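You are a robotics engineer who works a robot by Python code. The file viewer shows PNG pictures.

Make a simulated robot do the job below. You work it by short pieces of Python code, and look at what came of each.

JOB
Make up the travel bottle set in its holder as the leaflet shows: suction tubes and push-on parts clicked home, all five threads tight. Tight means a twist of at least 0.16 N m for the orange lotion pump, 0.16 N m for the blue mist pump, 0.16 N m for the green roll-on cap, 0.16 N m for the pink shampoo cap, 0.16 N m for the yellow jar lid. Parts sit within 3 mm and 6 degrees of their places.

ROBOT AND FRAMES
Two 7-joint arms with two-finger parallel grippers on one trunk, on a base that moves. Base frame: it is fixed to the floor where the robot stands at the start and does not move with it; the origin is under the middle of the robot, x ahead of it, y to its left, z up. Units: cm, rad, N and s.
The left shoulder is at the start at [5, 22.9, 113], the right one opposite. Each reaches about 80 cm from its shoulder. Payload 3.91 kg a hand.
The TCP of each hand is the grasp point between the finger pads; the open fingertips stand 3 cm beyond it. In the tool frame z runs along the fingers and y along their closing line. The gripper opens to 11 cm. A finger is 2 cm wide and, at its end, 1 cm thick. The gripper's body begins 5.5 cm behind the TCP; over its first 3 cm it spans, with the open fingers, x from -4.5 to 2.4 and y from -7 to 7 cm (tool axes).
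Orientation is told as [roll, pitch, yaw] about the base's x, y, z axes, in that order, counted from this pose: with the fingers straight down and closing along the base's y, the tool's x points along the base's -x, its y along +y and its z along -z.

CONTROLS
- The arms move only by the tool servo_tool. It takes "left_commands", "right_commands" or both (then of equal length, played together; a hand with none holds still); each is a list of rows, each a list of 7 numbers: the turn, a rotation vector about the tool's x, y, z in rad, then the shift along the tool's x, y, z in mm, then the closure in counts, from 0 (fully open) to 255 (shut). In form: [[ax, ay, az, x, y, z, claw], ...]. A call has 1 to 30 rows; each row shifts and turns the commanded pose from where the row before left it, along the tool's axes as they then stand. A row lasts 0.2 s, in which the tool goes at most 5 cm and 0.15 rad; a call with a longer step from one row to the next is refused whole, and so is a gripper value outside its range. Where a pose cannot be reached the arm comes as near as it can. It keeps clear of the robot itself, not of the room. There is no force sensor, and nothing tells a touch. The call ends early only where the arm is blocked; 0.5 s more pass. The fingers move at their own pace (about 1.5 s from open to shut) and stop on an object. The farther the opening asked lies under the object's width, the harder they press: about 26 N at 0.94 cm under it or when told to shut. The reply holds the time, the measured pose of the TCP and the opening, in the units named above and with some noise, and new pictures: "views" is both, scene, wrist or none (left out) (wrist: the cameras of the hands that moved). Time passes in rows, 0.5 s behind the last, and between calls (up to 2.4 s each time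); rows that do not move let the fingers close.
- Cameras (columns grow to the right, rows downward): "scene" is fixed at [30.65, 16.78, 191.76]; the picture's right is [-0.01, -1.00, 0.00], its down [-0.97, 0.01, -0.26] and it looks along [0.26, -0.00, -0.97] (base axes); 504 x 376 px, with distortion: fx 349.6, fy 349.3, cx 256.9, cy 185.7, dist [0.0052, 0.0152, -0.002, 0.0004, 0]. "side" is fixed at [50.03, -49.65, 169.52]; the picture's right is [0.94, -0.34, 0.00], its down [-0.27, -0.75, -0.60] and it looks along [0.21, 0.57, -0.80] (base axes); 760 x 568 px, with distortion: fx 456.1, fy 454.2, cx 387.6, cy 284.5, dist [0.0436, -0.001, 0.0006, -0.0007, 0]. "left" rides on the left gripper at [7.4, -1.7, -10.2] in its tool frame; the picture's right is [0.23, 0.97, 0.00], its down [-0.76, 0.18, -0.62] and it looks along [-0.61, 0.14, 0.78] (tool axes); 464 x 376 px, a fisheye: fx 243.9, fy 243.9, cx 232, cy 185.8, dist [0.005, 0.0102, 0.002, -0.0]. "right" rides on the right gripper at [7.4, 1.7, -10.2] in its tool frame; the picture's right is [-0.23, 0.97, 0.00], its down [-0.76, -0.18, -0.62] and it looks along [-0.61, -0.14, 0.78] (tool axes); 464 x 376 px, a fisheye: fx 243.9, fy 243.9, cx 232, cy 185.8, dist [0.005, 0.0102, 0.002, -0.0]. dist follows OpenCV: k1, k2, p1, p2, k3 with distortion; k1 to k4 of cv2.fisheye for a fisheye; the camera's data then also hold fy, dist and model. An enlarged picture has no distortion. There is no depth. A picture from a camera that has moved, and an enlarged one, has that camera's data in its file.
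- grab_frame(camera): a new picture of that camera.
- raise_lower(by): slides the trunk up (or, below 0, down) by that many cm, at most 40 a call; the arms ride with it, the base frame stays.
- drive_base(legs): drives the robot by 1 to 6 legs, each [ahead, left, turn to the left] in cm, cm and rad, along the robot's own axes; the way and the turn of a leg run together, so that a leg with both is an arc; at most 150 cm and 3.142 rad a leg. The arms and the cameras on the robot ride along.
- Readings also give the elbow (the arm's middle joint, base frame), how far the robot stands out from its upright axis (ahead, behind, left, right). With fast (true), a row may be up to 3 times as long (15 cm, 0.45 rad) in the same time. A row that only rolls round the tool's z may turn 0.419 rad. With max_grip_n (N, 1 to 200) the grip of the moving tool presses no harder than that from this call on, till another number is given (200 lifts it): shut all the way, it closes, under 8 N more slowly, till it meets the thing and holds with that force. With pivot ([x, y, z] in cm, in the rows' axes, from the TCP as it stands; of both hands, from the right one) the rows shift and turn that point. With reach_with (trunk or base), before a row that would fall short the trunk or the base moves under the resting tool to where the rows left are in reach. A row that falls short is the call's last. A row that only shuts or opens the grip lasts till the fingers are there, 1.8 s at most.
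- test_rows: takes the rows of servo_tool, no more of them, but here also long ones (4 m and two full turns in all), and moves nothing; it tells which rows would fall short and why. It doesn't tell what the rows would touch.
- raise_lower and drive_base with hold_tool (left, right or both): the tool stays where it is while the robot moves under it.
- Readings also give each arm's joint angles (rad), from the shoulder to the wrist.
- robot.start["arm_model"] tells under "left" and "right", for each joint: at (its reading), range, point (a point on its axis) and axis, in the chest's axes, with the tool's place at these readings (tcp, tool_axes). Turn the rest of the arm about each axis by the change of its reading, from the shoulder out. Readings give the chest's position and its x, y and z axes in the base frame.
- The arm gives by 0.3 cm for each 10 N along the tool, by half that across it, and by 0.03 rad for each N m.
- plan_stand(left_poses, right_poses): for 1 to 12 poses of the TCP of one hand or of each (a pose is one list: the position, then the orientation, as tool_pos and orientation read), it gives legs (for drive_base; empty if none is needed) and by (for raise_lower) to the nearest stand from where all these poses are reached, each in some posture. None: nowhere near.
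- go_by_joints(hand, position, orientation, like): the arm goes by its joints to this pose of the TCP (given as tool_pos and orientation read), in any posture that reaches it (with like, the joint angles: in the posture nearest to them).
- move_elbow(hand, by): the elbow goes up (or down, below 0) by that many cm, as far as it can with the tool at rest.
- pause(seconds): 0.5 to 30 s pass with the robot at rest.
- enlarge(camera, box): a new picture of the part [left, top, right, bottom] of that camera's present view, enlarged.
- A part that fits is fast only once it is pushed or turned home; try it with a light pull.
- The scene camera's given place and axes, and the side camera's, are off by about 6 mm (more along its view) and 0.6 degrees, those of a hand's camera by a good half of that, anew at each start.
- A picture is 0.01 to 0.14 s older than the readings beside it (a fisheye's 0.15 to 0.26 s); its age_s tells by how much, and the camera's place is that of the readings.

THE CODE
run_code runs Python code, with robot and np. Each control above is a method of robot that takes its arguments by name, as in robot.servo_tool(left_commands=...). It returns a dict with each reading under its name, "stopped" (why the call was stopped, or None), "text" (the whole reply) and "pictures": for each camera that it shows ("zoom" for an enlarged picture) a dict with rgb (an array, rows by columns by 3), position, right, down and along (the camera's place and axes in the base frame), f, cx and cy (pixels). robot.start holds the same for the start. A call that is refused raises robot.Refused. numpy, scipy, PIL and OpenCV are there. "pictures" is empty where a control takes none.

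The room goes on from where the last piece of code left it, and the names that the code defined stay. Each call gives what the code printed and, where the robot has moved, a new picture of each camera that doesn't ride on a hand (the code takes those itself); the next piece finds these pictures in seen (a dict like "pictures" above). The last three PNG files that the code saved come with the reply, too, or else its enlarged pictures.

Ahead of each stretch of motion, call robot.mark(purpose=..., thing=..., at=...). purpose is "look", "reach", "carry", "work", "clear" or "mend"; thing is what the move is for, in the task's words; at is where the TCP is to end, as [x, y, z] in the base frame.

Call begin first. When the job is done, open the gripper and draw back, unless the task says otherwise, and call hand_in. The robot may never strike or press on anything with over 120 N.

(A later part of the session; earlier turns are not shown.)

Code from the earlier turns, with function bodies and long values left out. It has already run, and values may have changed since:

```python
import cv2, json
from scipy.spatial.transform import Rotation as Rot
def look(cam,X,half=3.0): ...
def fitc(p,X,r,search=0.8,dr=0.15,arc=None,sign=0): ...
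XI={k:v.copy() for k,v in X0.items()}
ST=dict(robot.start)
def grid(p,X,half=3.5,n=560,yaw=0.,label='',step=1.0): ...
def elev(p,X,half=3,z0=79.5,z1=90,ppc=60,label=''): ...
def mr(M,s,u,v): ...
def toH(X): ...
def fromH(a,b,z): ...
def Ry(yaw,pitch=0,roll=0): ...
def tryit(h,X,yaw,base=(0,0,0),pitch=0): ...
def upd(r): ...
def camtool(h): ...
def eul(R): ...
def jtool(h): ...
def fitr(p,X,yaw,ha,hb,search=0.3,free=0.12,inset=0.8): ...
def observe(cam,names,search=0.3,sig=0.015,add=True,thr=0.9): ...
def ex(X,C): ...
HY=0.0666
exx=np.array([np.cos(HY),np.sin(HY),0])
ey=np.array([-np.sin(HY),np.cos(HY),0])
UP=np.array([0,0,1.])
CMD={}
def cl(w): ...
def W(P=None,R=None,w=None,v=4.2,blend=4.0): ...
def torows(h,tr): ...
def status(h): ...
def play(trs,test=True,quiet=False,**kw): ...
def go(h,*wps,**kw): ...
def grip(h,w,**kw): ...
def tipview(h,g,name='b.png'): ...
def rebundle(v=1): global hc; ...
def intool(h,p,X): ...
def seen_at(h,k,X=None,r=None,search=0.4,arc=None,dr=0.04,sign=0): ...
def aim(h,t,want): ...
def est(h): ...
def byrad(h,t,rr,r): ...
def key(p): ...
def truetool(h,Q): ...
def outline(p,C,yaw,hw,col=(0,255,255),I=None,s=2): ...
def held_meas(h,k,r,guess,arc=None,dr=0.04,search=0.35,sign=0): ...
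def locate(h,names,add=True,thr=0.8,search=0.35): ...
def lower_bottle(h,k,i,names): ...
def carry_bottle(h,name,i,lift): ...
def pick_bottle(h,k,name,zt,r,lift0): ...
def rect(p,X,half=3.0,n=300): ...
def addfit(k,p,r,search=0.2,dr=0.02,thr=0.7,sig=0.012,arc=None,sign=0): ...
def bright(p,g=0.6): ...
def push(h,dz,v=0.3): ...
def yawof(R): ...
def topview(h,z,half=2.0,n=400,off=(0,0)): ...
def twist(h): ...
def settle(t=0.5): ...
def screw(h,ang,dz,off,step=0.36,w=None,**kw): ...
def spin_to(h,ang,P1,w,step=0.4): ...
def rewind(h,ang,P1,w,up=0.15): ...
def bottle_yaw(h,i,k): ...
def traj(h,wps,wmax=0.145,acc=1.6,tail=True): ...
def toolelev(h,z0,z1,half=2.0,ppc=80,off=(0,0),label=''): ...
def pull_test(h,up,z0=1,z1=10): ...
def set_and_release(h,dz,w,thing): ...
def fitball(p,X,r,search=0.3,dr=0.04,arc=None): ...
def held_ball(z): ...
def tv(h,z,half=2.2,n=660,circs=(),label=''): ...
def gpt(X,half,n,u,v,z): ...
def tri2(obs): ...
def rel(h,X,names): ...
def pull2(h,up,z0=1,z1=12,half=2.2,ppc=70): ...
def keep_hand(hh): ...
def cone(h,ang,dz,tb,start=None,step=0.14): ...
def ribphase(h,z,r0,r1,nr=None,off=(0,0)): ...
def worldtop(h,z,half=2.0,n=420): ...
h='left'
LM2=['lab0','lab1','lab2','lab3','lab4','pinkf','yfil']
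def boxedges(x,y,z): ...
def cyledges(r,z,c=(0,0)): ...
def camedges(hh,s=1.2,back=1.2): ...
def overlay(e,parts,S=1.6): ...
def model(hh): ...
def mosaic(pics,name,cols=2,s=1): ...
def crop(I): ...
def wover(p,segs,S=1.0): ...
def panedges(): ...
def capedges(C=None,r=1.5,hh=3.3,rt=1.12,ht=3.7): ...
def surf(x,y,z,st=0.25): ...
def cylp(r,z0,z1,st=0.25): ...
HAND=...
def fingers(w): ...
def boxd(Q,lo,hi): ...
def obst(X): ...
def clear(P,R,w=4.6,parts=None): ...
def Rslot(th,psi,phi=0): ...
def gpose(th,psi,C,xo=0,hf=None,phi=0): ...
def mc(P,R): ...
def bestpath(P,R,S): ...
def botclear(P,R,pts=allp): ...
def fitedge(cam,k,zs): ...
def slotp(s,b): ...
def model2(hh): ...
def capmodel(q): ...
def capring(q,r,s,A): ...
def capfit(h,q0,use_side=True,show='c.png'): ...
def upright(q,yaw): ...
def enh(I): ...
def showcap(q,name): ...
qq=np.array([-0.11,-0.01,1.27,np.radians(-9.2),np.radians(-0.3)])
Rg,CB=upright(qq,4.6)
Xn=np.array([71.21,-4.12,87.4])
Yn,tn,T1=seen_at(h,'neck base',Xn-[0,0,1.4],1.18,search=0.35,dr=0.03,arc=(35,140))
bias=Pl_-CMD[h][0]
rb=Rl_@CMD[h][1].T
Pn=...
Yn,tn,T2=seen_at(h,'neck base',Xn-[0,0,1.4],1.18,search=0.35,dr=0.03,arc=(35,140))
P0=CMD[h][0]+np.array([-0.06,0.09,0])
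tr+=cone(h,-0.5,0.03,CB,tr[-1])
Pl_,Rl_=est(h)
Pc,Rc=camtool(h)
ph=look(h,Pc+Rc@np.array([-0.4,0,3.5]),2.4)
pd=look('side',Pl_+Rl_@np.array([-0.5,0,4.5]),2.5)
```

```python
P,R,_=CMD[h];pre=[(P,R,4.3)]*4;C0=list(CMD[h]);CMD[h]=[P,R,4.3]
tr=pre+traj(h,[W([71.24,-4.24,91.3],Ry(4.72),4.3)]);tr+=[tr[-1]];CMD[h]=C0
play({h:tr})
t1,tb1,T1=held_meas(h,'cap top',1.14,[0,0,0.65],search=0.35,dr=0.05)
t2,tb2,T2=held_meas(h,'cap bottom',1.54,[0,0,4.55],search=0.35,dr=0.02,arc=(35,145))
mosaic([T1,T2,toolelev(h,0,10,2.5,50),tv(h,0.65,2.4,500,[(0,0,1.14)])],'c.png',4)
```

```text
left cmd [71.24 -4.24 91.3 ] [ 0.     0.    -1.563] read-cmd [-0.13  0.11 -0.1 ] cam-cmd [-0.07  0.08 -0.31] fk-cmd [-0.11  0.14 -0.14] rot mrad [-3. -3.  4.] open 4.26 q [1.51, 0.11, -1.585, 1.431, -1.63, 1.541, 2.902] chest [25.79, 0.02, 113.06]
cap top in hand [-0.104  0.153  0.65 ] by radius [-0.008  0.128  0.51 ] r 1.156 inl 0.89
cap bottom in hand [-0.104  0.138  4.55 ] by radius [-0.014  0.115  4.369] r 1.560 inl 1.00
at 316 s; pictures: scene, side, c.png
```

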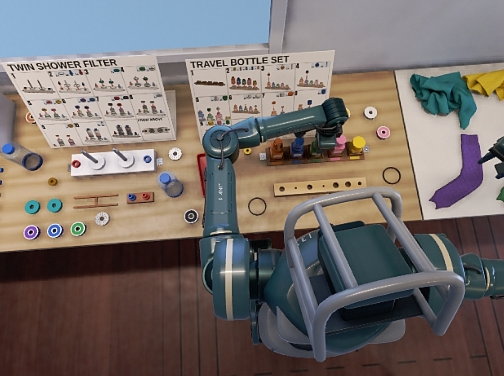

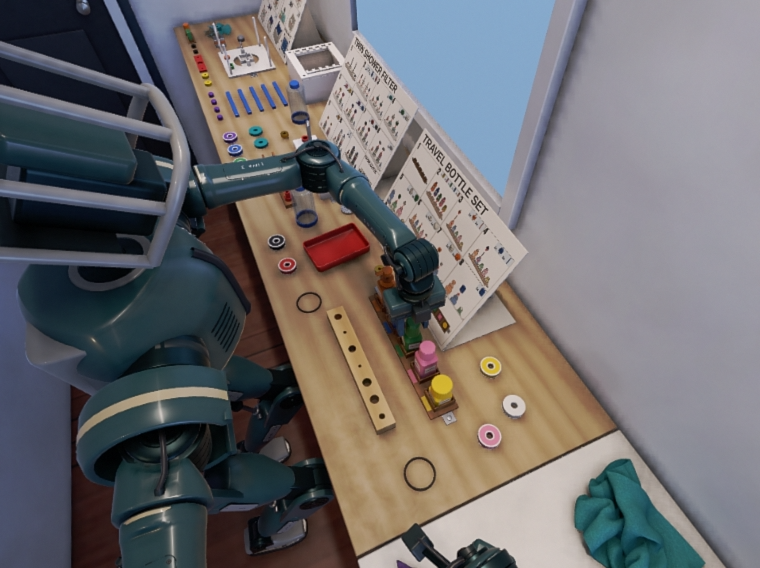

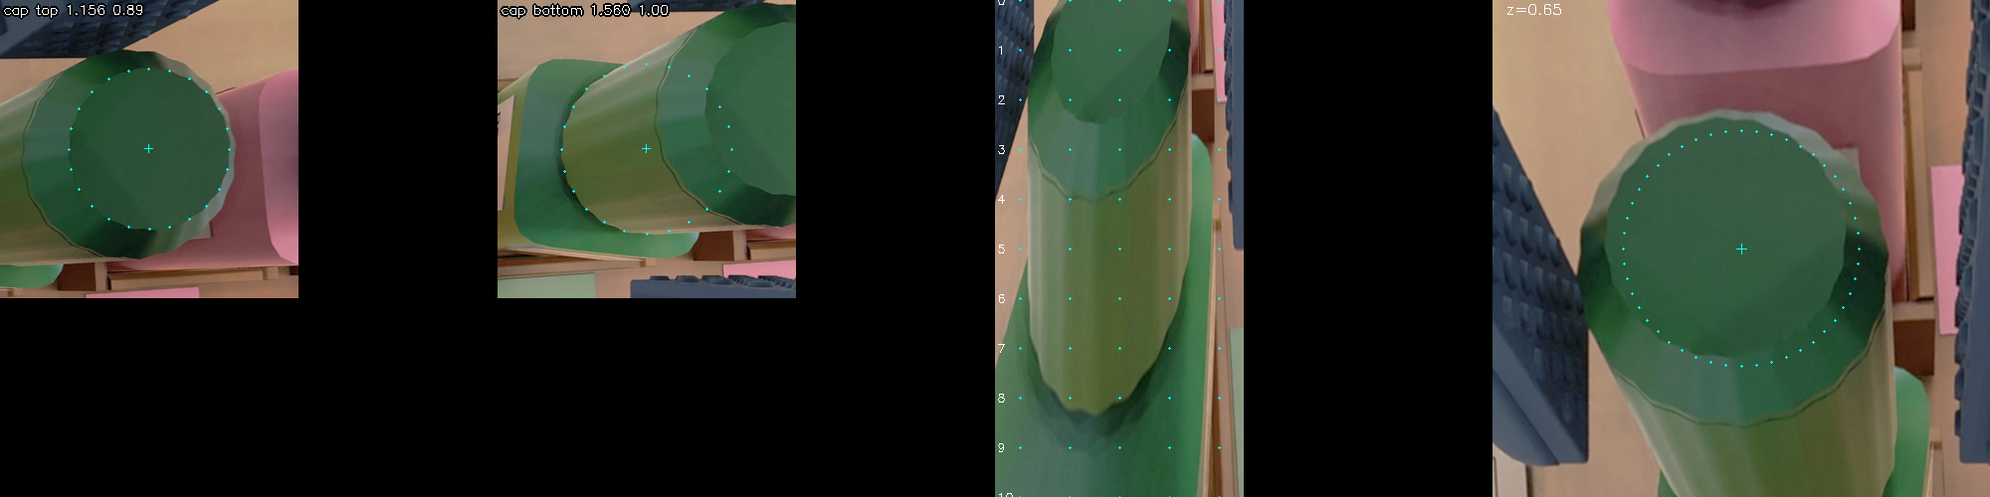

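```python
robot.mark(purpose='work',thing='green roll-on cap',at=list(CMD[h][0]-UP*0.6))
Pn=aim(h,[-0.04,0.12,0],[0,0,0]);R=CMD[h][1]
play({h:[(Pn,R,3.9),(Pn,R,1.95)]},test=False,quiet=True);print(ST[h+'_opening'])
V0=topview(h,0.55,2.0,400)
screw(h,-5.8,0.35,(0,0))
V1=topview(h,0.55,2.0,400);print('twist',twist(h))
b,G=bottle_yaw(h,2,'gbot')
mosaic([V0,V1,G,enh(elev(look('side',Xn,2.5),Xn,2.5,83,91,60))],'a.png',4)
```

```text
3.01
left cmd [71.36 -4.28 90.95] [ 0.    0.   -1.08] read-cmd [ 0.03  0.22 -0.08] cam-cmd [-0.08  0.14 -0.06] fk-cmd [-0.02  0.16 -0.03] rot mrad [-1.  5.  2.] open 3.01 q [1.539, 0.105, -1.63, 1.415, -1.588, 1.504, -2.909] chest [25.78, 0.02, 113.06]
twist [2.0, 2.7, 4.4]
bottle turn (score, deg, edge) [array([  8.02, -10.2 ,   1.99]), array([  8.58, -10.6 ,   2.03])]
at 320 s; pictures: scene, side, a.png
```

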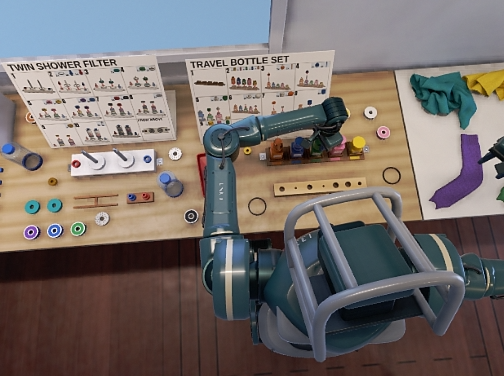

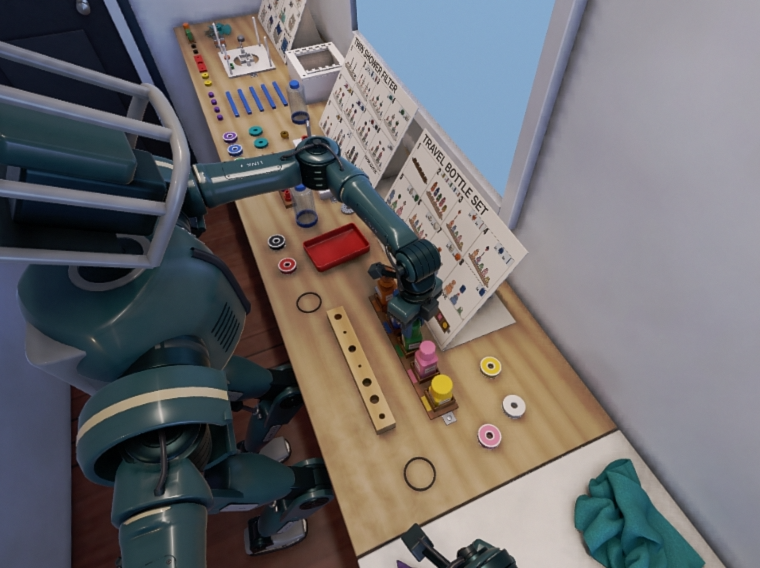

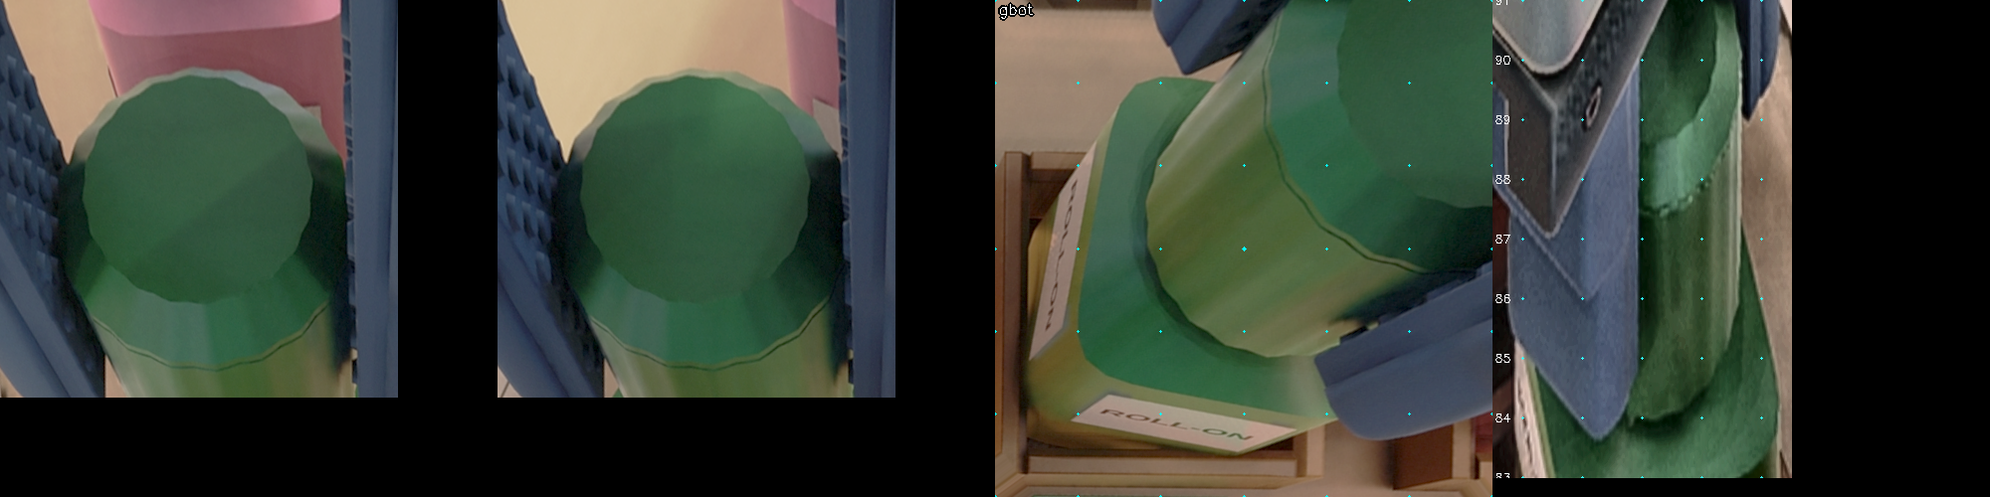

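```python
P1=CMD[h][0]+UP*0.1
rewind(h,5.8,P1,4.2,up=0.1)
t1,tb1,T1=held_meas(h,'cap top',1.15,[0,0,0.6],search=0.35,dr=0.05)
off=(t1+tb1)[:2]/2;print(off)
Pn=aim(h,[off[0]*0.7,off[1]*0.7,0],[0,0,0]) if np.linalg.norm(off)>0.08 else CMD[h][0];R=CMD[h][1]
play({h:[(Pn,R,3.9),(Pn,R,1.95)]},test=False,quiet=True);print(ST[h+'_opening'])
V0=topview(h,0.6,2.0,400);print('twist',twist(h))
screw(h,-5.8,0.34,(0,0))
V1=topview(h,0.6,2.0,400);print('twist',twist(h))
b,G=bottle_yaw(h,2,'gbot')
mosaic([V0,V1,G,enh(elev(look('side',Xn,2.5),Xn,2.5,83,91,60))],'b.png',4)
```

```text
left cmd [71.36 -4.28 91.05] [ 0.     0.    -1.563] read-cmd [ 0.02  0.16 -0.05] cam-cmd [-0.04  0.2  -0.14] fk-cmd [-0.07  0.28 -0.04] rot mrad [-4. -3.  4.] open 4.18 q [1.517, 0.11, -1.592, 1.424, -1.621, 1.532, 2.896] chest [25.74, 0.12, 112.86]
cap top in hand [-0.027 -0.117  0.6  ] by radius [-0.107 -0.099  0.716] r 1.137 inl 0.86
[-0.067 -0.108]
3.03
twist [4.2, 5.1, 2.3]
left cmd [71.28 -4.33 90.71] [ 0.    0.   -1.08] read-cmd [-0.02  0.21  0.04] cam-cmd [-0.04  0.14 -0.09] fk-cmd [-0.1   0.3  -0.04] rot mrad [ 0. -2.  0.] open 3.02 q [1.543, 0.105, -1.637, 1.424, -1.592, 1.499, -2.906] chest [25.73, 0.14, 112.86]
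twist [0.0, -2.6, -2.0]
bottle turn (score, deg, edge) [array([  8.04, -10.8 ,   1.97]), array([  8.88, -10.8 ,   2.05])]
at 330 s; pictures: scene, side, b.png
```

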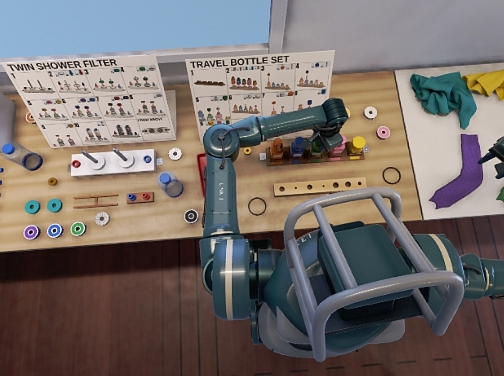

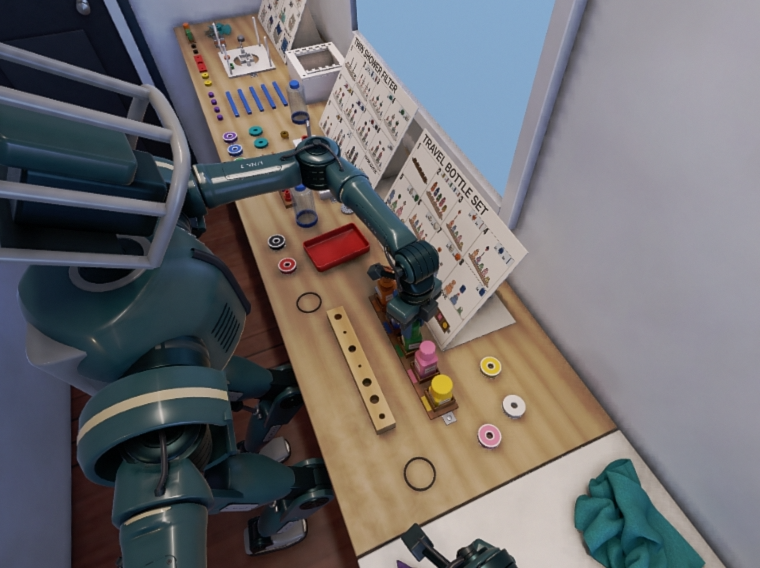

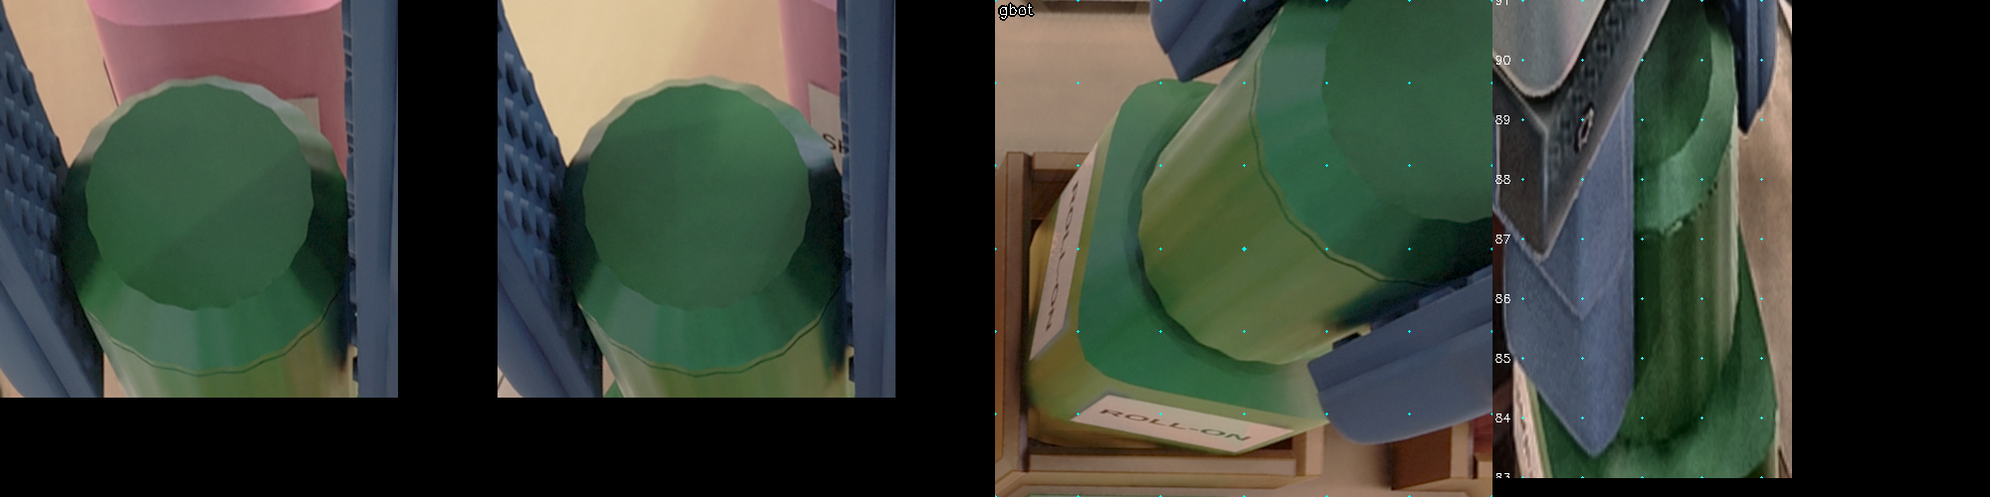

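```python
P1=CMD[h][0]+UP*0.08
rewind(h,2.7,P1,4.2,up=0.1)
t1,tb1,T1=held_meas(h,'cap top',1.145,[0,0,0.7],search=0.35,dr=0.05)
off=(t1+tb1)[:2]/2;print(off)
Pn=aim(h,[off[0]*0.7,off[1]*0.7,0],[0,0,0]) if np.linalg.norm(off)>0.08 else CMD[h][0];R=CMD[h][1]
play({h:[(Pn,R,3.9),(Pn,R,1.95)]},test=False,quiet=True);print(ST[h+'_opening'])
V0=topview(h,0.7,2.0,400);print('twist',twist(h))
screw(h,-1.3,0.1,(0,0),step=0.26)
V1=topview(h,0.7,2.0,400);print('twist',twist(h))
b,G=bottle_yaw(h,2,'gbot')
mosaic([V0,V1,G,enh(elev(look('side',Xn,2.5),Xn,2.5,83,91,60))],'c.png',4)
```

```text
left cmd [71.28 -4.33 90.79] [0.   0.   1.62] read-cmd [ 0.07  0.14 -0.07] cam-cmd [ 0.06  0.04 -0.2 ] fk-cmd [-0.    0.21 -0.09] rot mrad [4. 1. 4.] open 4.23 q [1.524, 0.101, -1.611, 1.412, -1.607, 1.522, -0.206] chest [25.75, 0.12, 112.86]
cap top in hand [-0.185  0.084  0.7  ] by radius [-0.144  0.074  0.64 ] r 1.152 inl 0.92
[-0.164  0.079]
3.04
twist [3.0, 3.6, 2.9]
left cmd [71.22 -4.21 90.69] [0.   0.   0.32] read-cmd [-0.02  0.24 -0.02] cam-cmd [ 0.01  0.   -0.07] fk-cmd [-0.08  0.2  -0.08] rot mrad [-1. -3. 11.] open 3.02 q [1.531, 0.108, -1.623, 1.426, -1.602, 1.508, -1.496] chest [25.75, 0.12, 112.86]
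twist [11.0, 8.4, 8.8]
bottle turn (score, deg, edge) [array([  8.61, -11.  ,   2.05]), array([  8.17, -11.4 ,   2.08])]
at 335 s; pictures: scene, side, c.png
```

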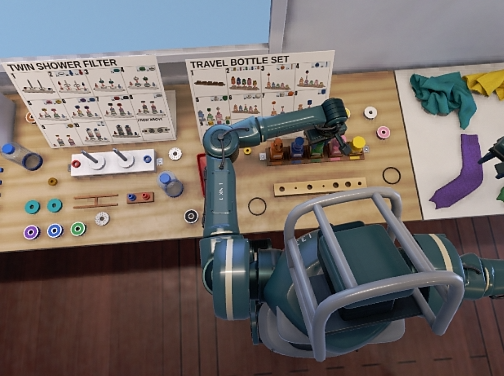

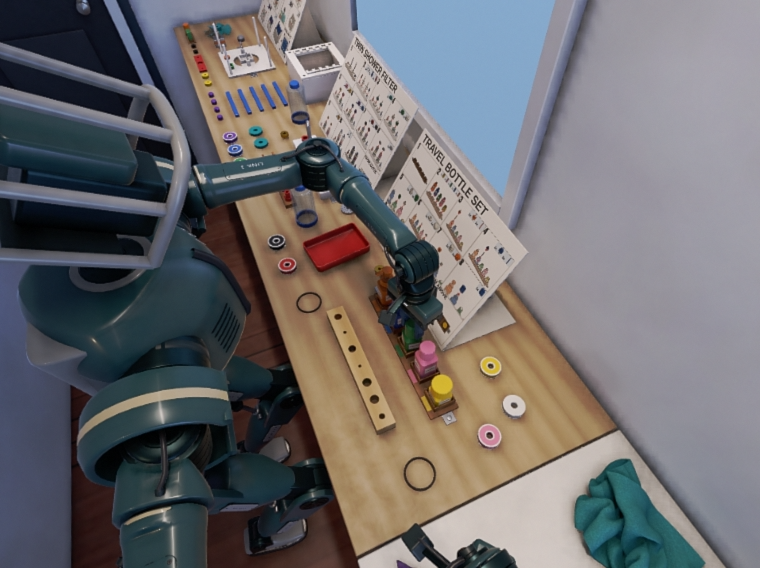

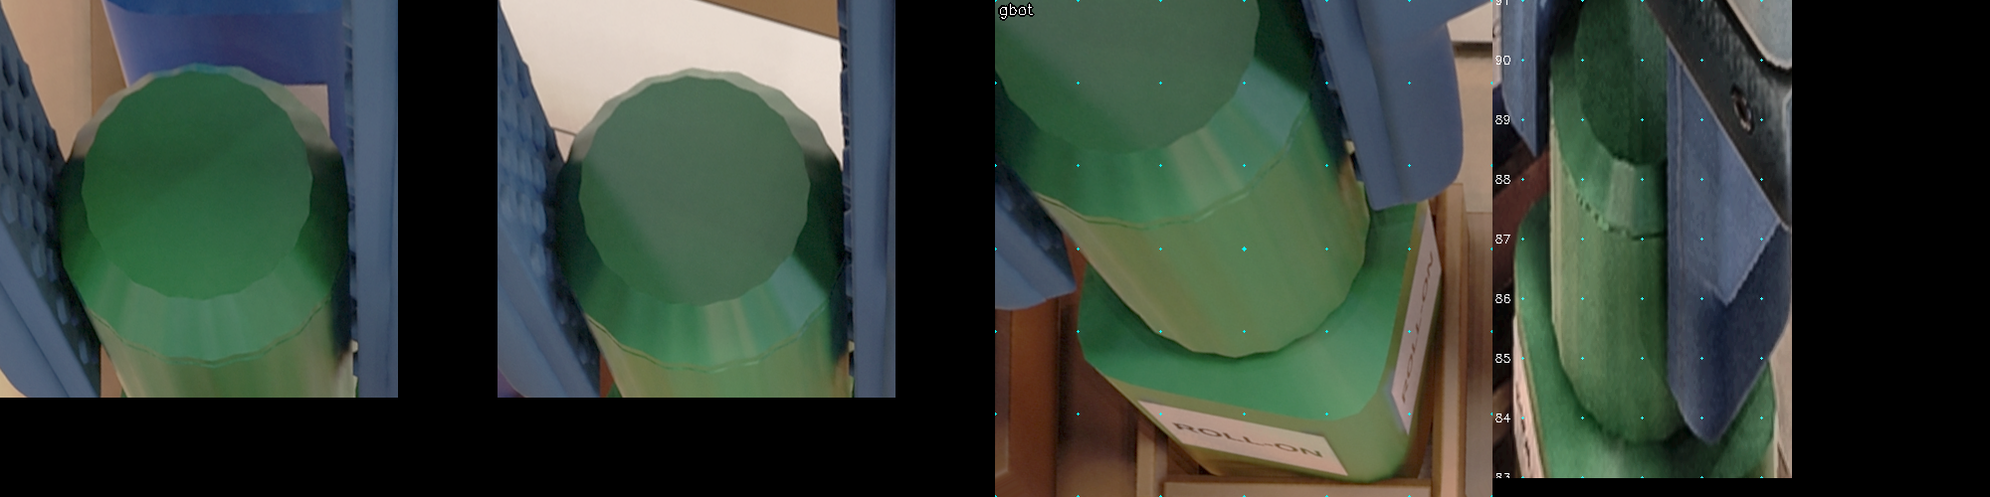

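```python
V1=topview(h,0.7,2.0,420);W1=worldtop(h,0.7)
screw(h,-0.16,0.0,(0,0),step=0.1)
V2=topview(h,0.7,2.0,420);W2=worldtop(h,0.7);print('twist',twist(h))
mosaic([V1,V2,W1,W2],'a.png',2,1.4)
```

```text
left cmd [71.22 -4.21 90.69] [0.   0.   0.16] read-cmd [-0.02  0.25 -0.03] cam-cmd [-0.03 -0.04 -0.11] fk-cmd [-0.05  0.16 -0.03] rot mrad [ 0. -2. 19.] open 3.0 q [1.532, 0.108, -1.623, 1.426, -1.602, 1.506, -1.648] chest [25.74, 0.12, 112.86]
twist [19.0, 19.1, 16.8]
at 336 s; pictures: scene, side, a.png
```

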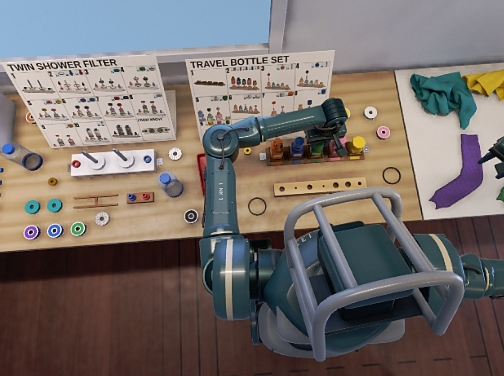

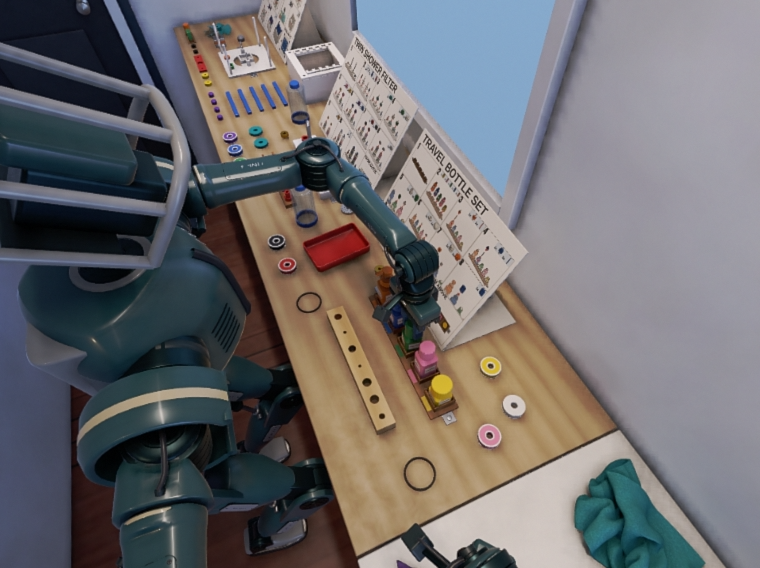

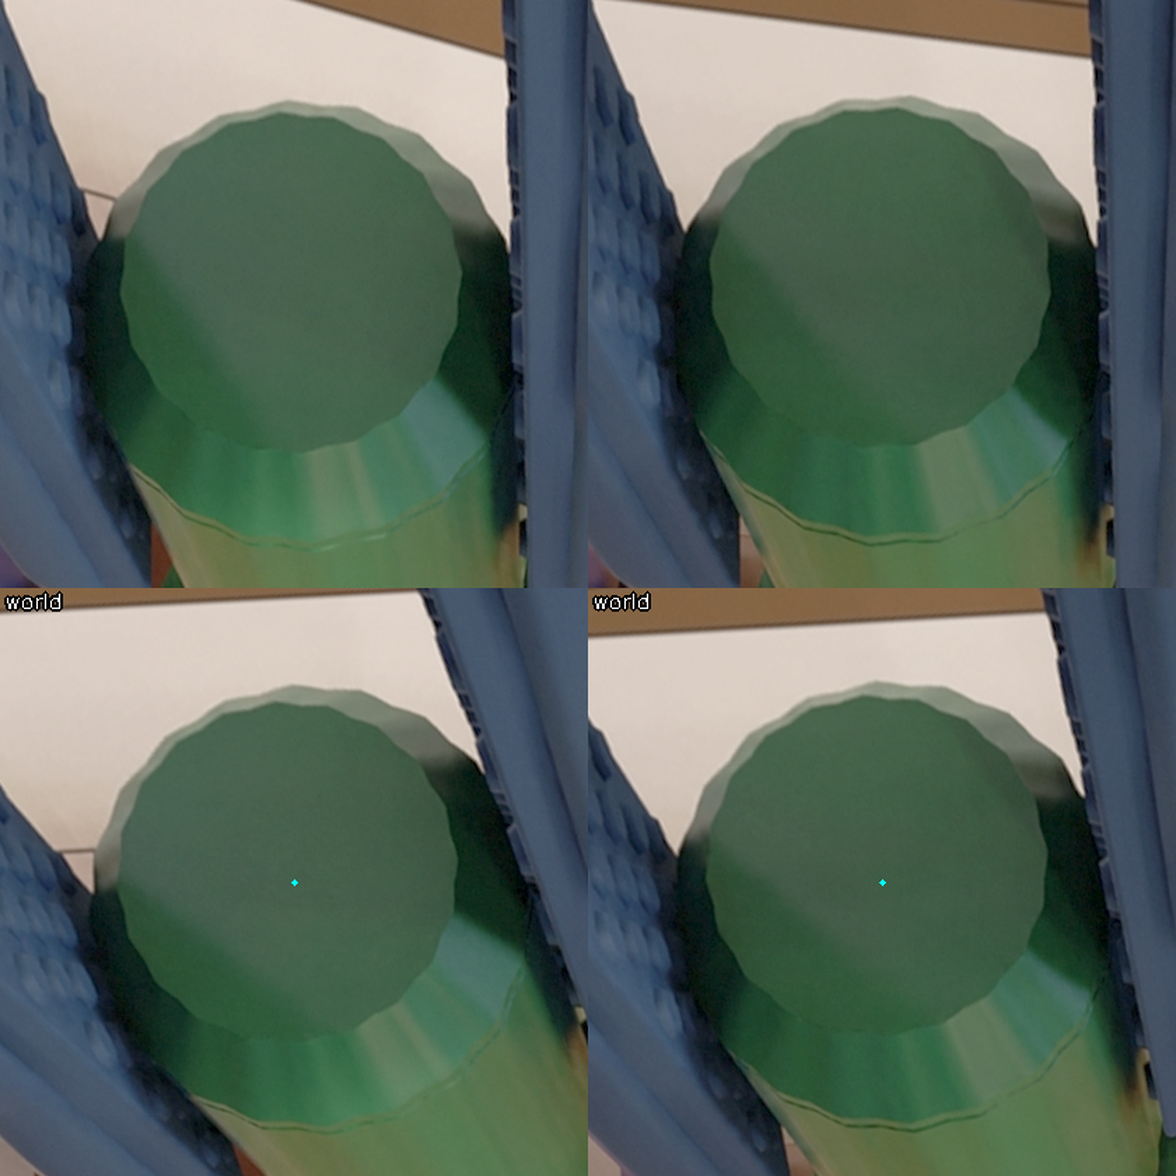

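```python
screw(h,0.21,-0.18,(-0.1,0),step=0.11)
b,G=bottle_yaw(h,2,'gbot')
P,R,T=locate(h,LM2,add=False)
t1,tb1,T1=held_meas(h,'cap top',1.145,[-0.1,0,0.7],search=0.25,dr=0.04)
print('cap in holder',toH(P+R@(t1+tb1)/2),'socket',toH(XI['soc2']))
mosaic([G,bright(grid(look('side',XI['soc2'],4),XI['soc2'],3.5,500,HY,'rim'))],'b.png',2)
```

```text
left cmd [71.23 -4.23 90.87] [0.   0.   0.37] read-cmd [ 0.03  0.22 -0.17] cam-cmd [ 0.05  0.18 -0.28] fk-cmd [-0.04  0.27 -0.13] rot mrad [-3. -3.  7.] open 3.0 q [1.532, 0.11, -1.62, 1.426, -1.6, 1.51, -1.452] chest [25.75, 0.12, 112.86]
bottle turn (score, deg, edge) [array([9.73, 1.  , 2.02]), array([7.54, 1.2 , 2.09])]
located by ['lab0', 'lab1', 'lab2', 'lab3', 'lab4', 'yfil'] res [0.4 0.3 0.1 0.4 0.7 0.6] true-cmd [ 0.042  0.215 -0.165] est-cmd [-0.002  0.236 -0.177] rot [-3.6  1.7  4.5]
cap top in hand [-0.119  0.019  0.7  ] by radius [-0.083  0.01   0.648] r 1.151 inl 0.85
cap in holder [ 0.095  0.116 90.031] socket [ 0.     0.    82.192]
at 338 s; pictures: scene, side, b.png
```

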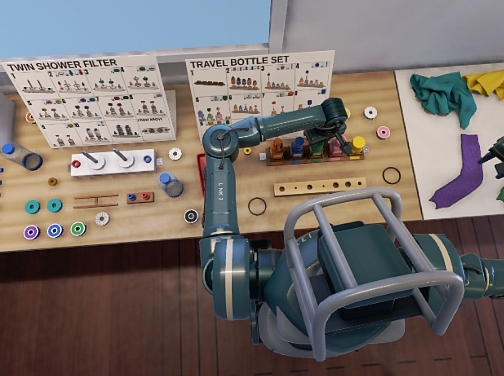

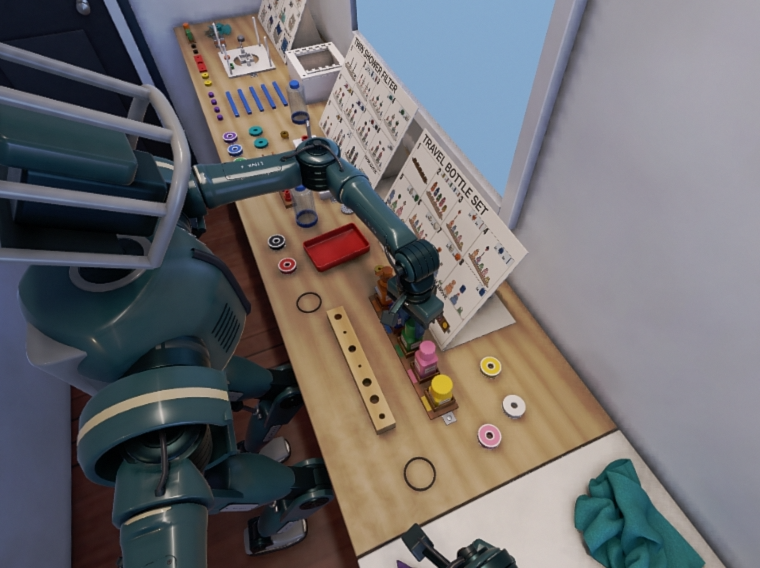

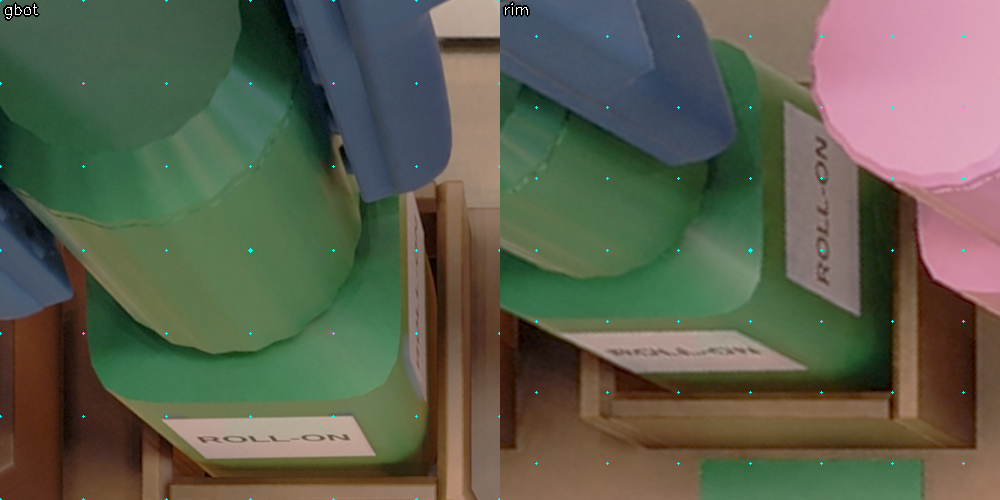

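```python
C0=list(CMD[h]);Pc_=C0[0]-exx*0.08-ey*0.11;Rc_=Ry(0.355)
robot.mark(purpose='clear',thing='green roll-on cap',at=[58,30,102])
pre=[(C0[0]+(Pc_-C0[0])*0.6,Rc_,C0[2]),(Pc_-UP*0.05,Rc_,C0[2]),(Pc_-UP*0.13,Rc_,C0[2]),(Pc_-UP*0.13,Rc_,C0[2]),(Pc_-UP*0.13,Rc_,4.4)]
play({h:pre},quiet=True);print(ST[h+'_opening'])
tr=traj(h,[W(Pc_+UP*8.5,blend=3),W([62,12,102],Ry(0.2),blend=6),W([58,30,102],Ry(0.1),5.0)])
print([round(float(botclear(P,R,np.vstack(list(HAND.values())+[fingers(4.4)]))),1) for P,R,w in tr])
play({h:tr+[tr[-1]]})
pa=look('scene',fromH(0,0,86),16);pb=look('side',fromH(0,0,86),16)
mosaic([bright(pa['rgb']),bright(pb['rgb'])],'c.png',2,1.3)
```

```text
4.36
[0.5, 1.1, 2.1, 4.7, 4.7, 5.3, 5.8, 6.2, 7.0, 9.5, 13.0, 14.9, 16.1, 16.7, 16.8]
left cmd [ 58.  30. 102.] [0.  0.  0.1] read-cmd [ 0.04  0.15 -0.12] cam-cmd [-0.1   0.02 -0.26] fk-cmd [-0.    0.08 -0.26] rot mrad [-2. -1.  4.] open 5.0 q [1.648, 1.349, -1.349, 2.278, -1.363, 1.782, -2.087] chest [25.86, -0.01, 112.87]
at 343 s; pictures: scene, side, c.png
```

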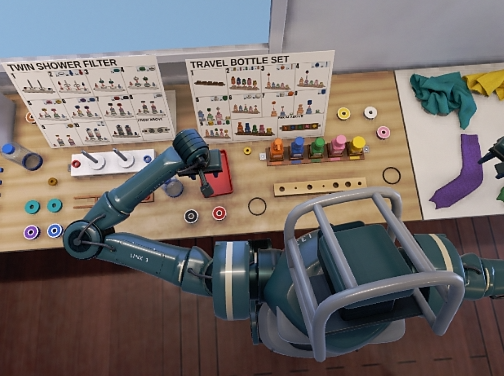

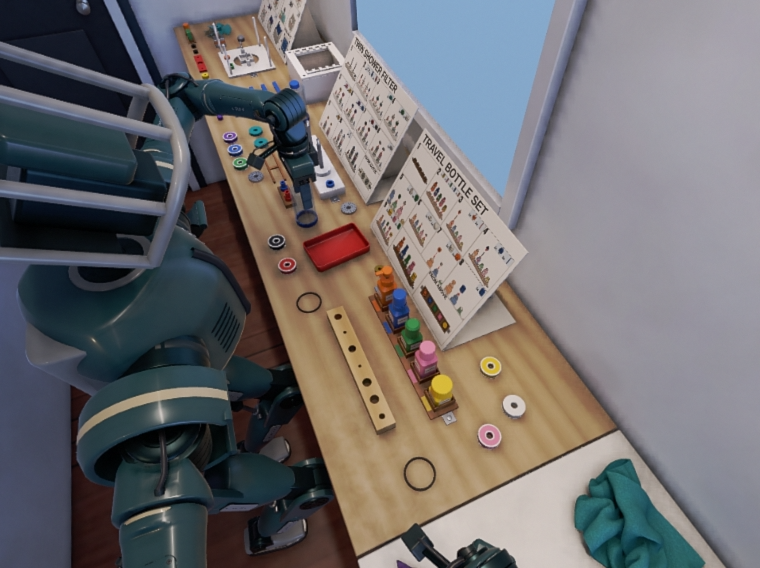

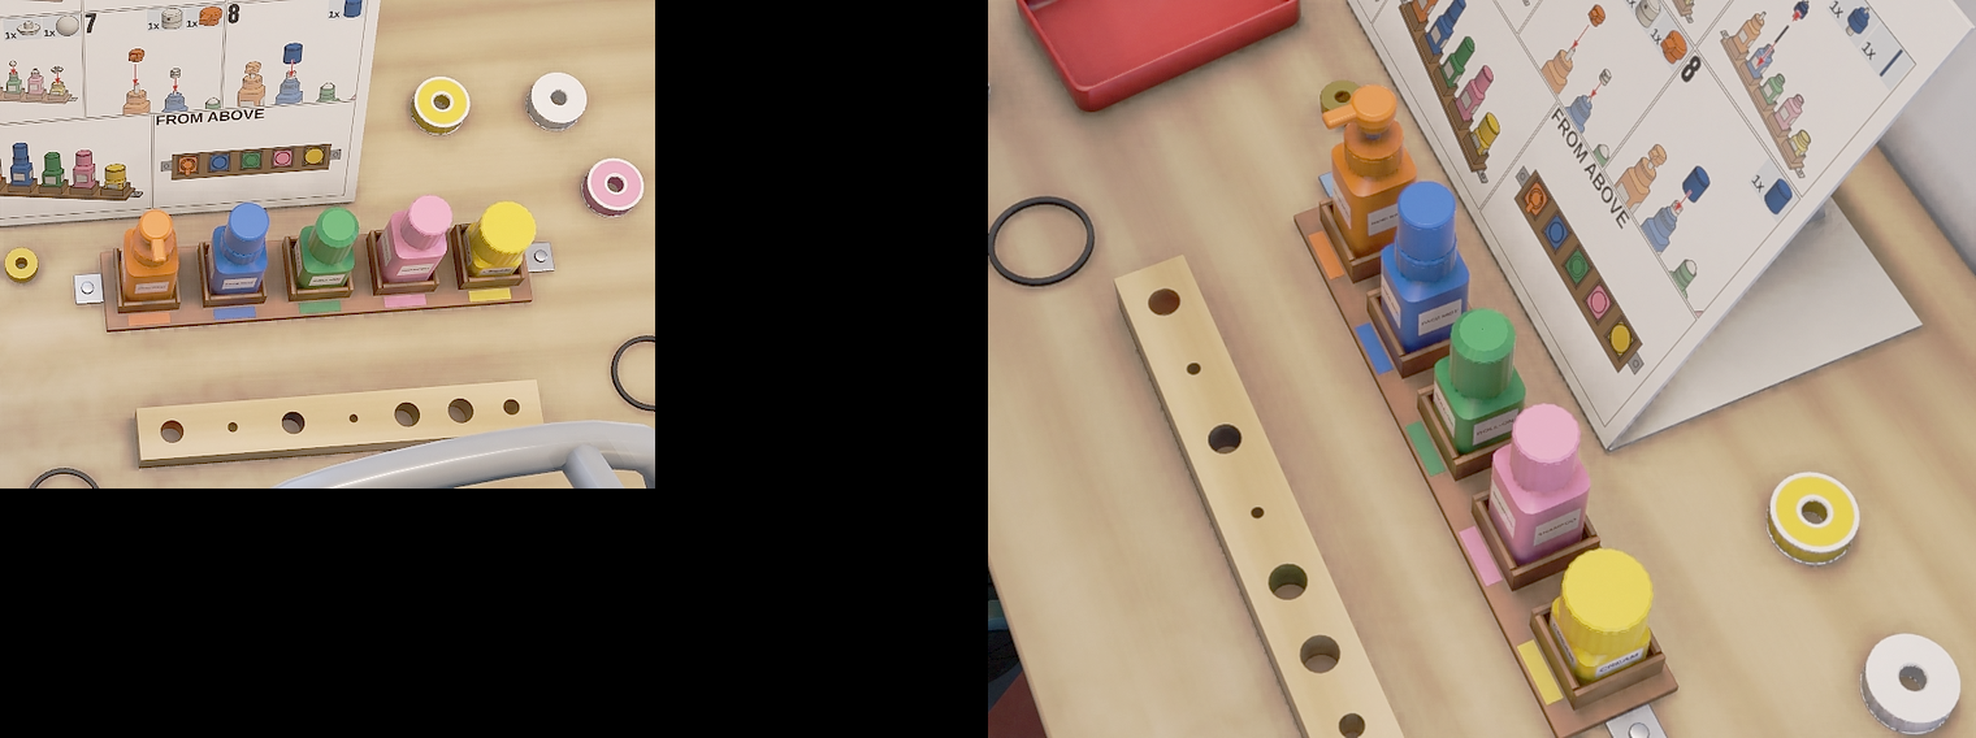

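```python
T=[]
for i,(k,r,z) in enumerate((('obot',0.95,92.45),('bbot',1.39,91.85),('gbot',1.14,89.95),('pbot',1.52,90.62),('ybot',2.03,86.9))):
    S_=XI['soc%d'%i];ob=[]
    for c in('scene','side'):
        X=np.array([S_[0],S_[1],z]);p=look(c,X,r+1);Y,rr,inl,_=fitc(p,X,r,0.35,0.05);ob.append((p,Y))
    X,e=tri2(ob);print(k,'top off socket centre',(toH(X)-toH(S_))[:2].round(2),'z',X[2].round(2),e)
    bottle_yaw('side',i,k)
    T.append(bright(grid(look('side',XI[k+'_in']-[0,0,2],3.5),XI[k+'_in']-[0,0,2.08 if k=='ybot' else 1.94],3,390,HY,k)))
for i,k in enumerate(('obot','bbot','gbot','pbot','ybot')): T.append(bright(grid(look('scene',XI[k+'_in']-[0,0,2],3.5),XI[k+'_in']-[0,0,2.08 if k=='ybot' else 1.94],3,390,HY,k)))
mosaic(T,'a.png',5)
Xh=np.array([XI['soc0'][0],XI['soc0'][1],92.4])
mosaic([bright(grid(look(c,Xh,3.5),Xh,3,500,HY,'head '+c,0.5)) for c in('scene','side')],'b.png',2)
st=robot.start['pictures']
mosaic([cv2.resize(st['scene']['rgb'],None,fx=1.9,fy=1.9,interpolation=cv2.INTER_CUBIC),cv2.resize(robot.grab_frame(camera='scene')['pictures']['scene']['rgb'],None,fx=1.9,fy=1.9,interpolation=cv2.INTER_CUBIC),cv2.resize(st['side']['rgb'],None,fx=1.26,fy=1.26,interpolation=cv2.INTER_CUBIC),cv2.resize(robot.grab_frame(camera='side')['pictures']['side']['rgb'],None,fx=1.26,fy=1.26,interpolation=cv2.INTER_CUBIC)],'c.png',2)
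```

```text
obot top off socket centre [-0.  0.] z 92.47 [0.023, 0.023]
bottle turn (score, deg, edge) [array([6.22, 0.6 , 1.87])]
bbot top off socket centre [-0.05  0.01] z 91.87 [0.012, 0.012]
bottle turn (score, deg, edge) [array([ 5.18, -0.2 ,  1.88])]
gbot top off socket centre [-0.05 -0.05] z 89.98 [0.002, 0.002]
bottle turn (score, deg, edge) [array([ 6.85, -0.6 ,  2.11]), array([ 6.64, -0.2 ,  2.2 ])]
pbot top off socket centre [0.   0.05] z 90.55 [0.003, 0.003]
bottle turn (score, deg, edge) [array([6.17, 1.  , 1.84]), array([6.59, 1.  , 1.9 ])]
ybot top off socket centre [0.03 0.01] z 86.96 [0.005, 0.005]
bottle turn (score, deg, edge) [array([ 6.66, -0.6 ,  2.2 ]), array([ 7.3 , -0.  ,  1.85])]
at 343 s; pictures: a.png, b.png, c.png
```

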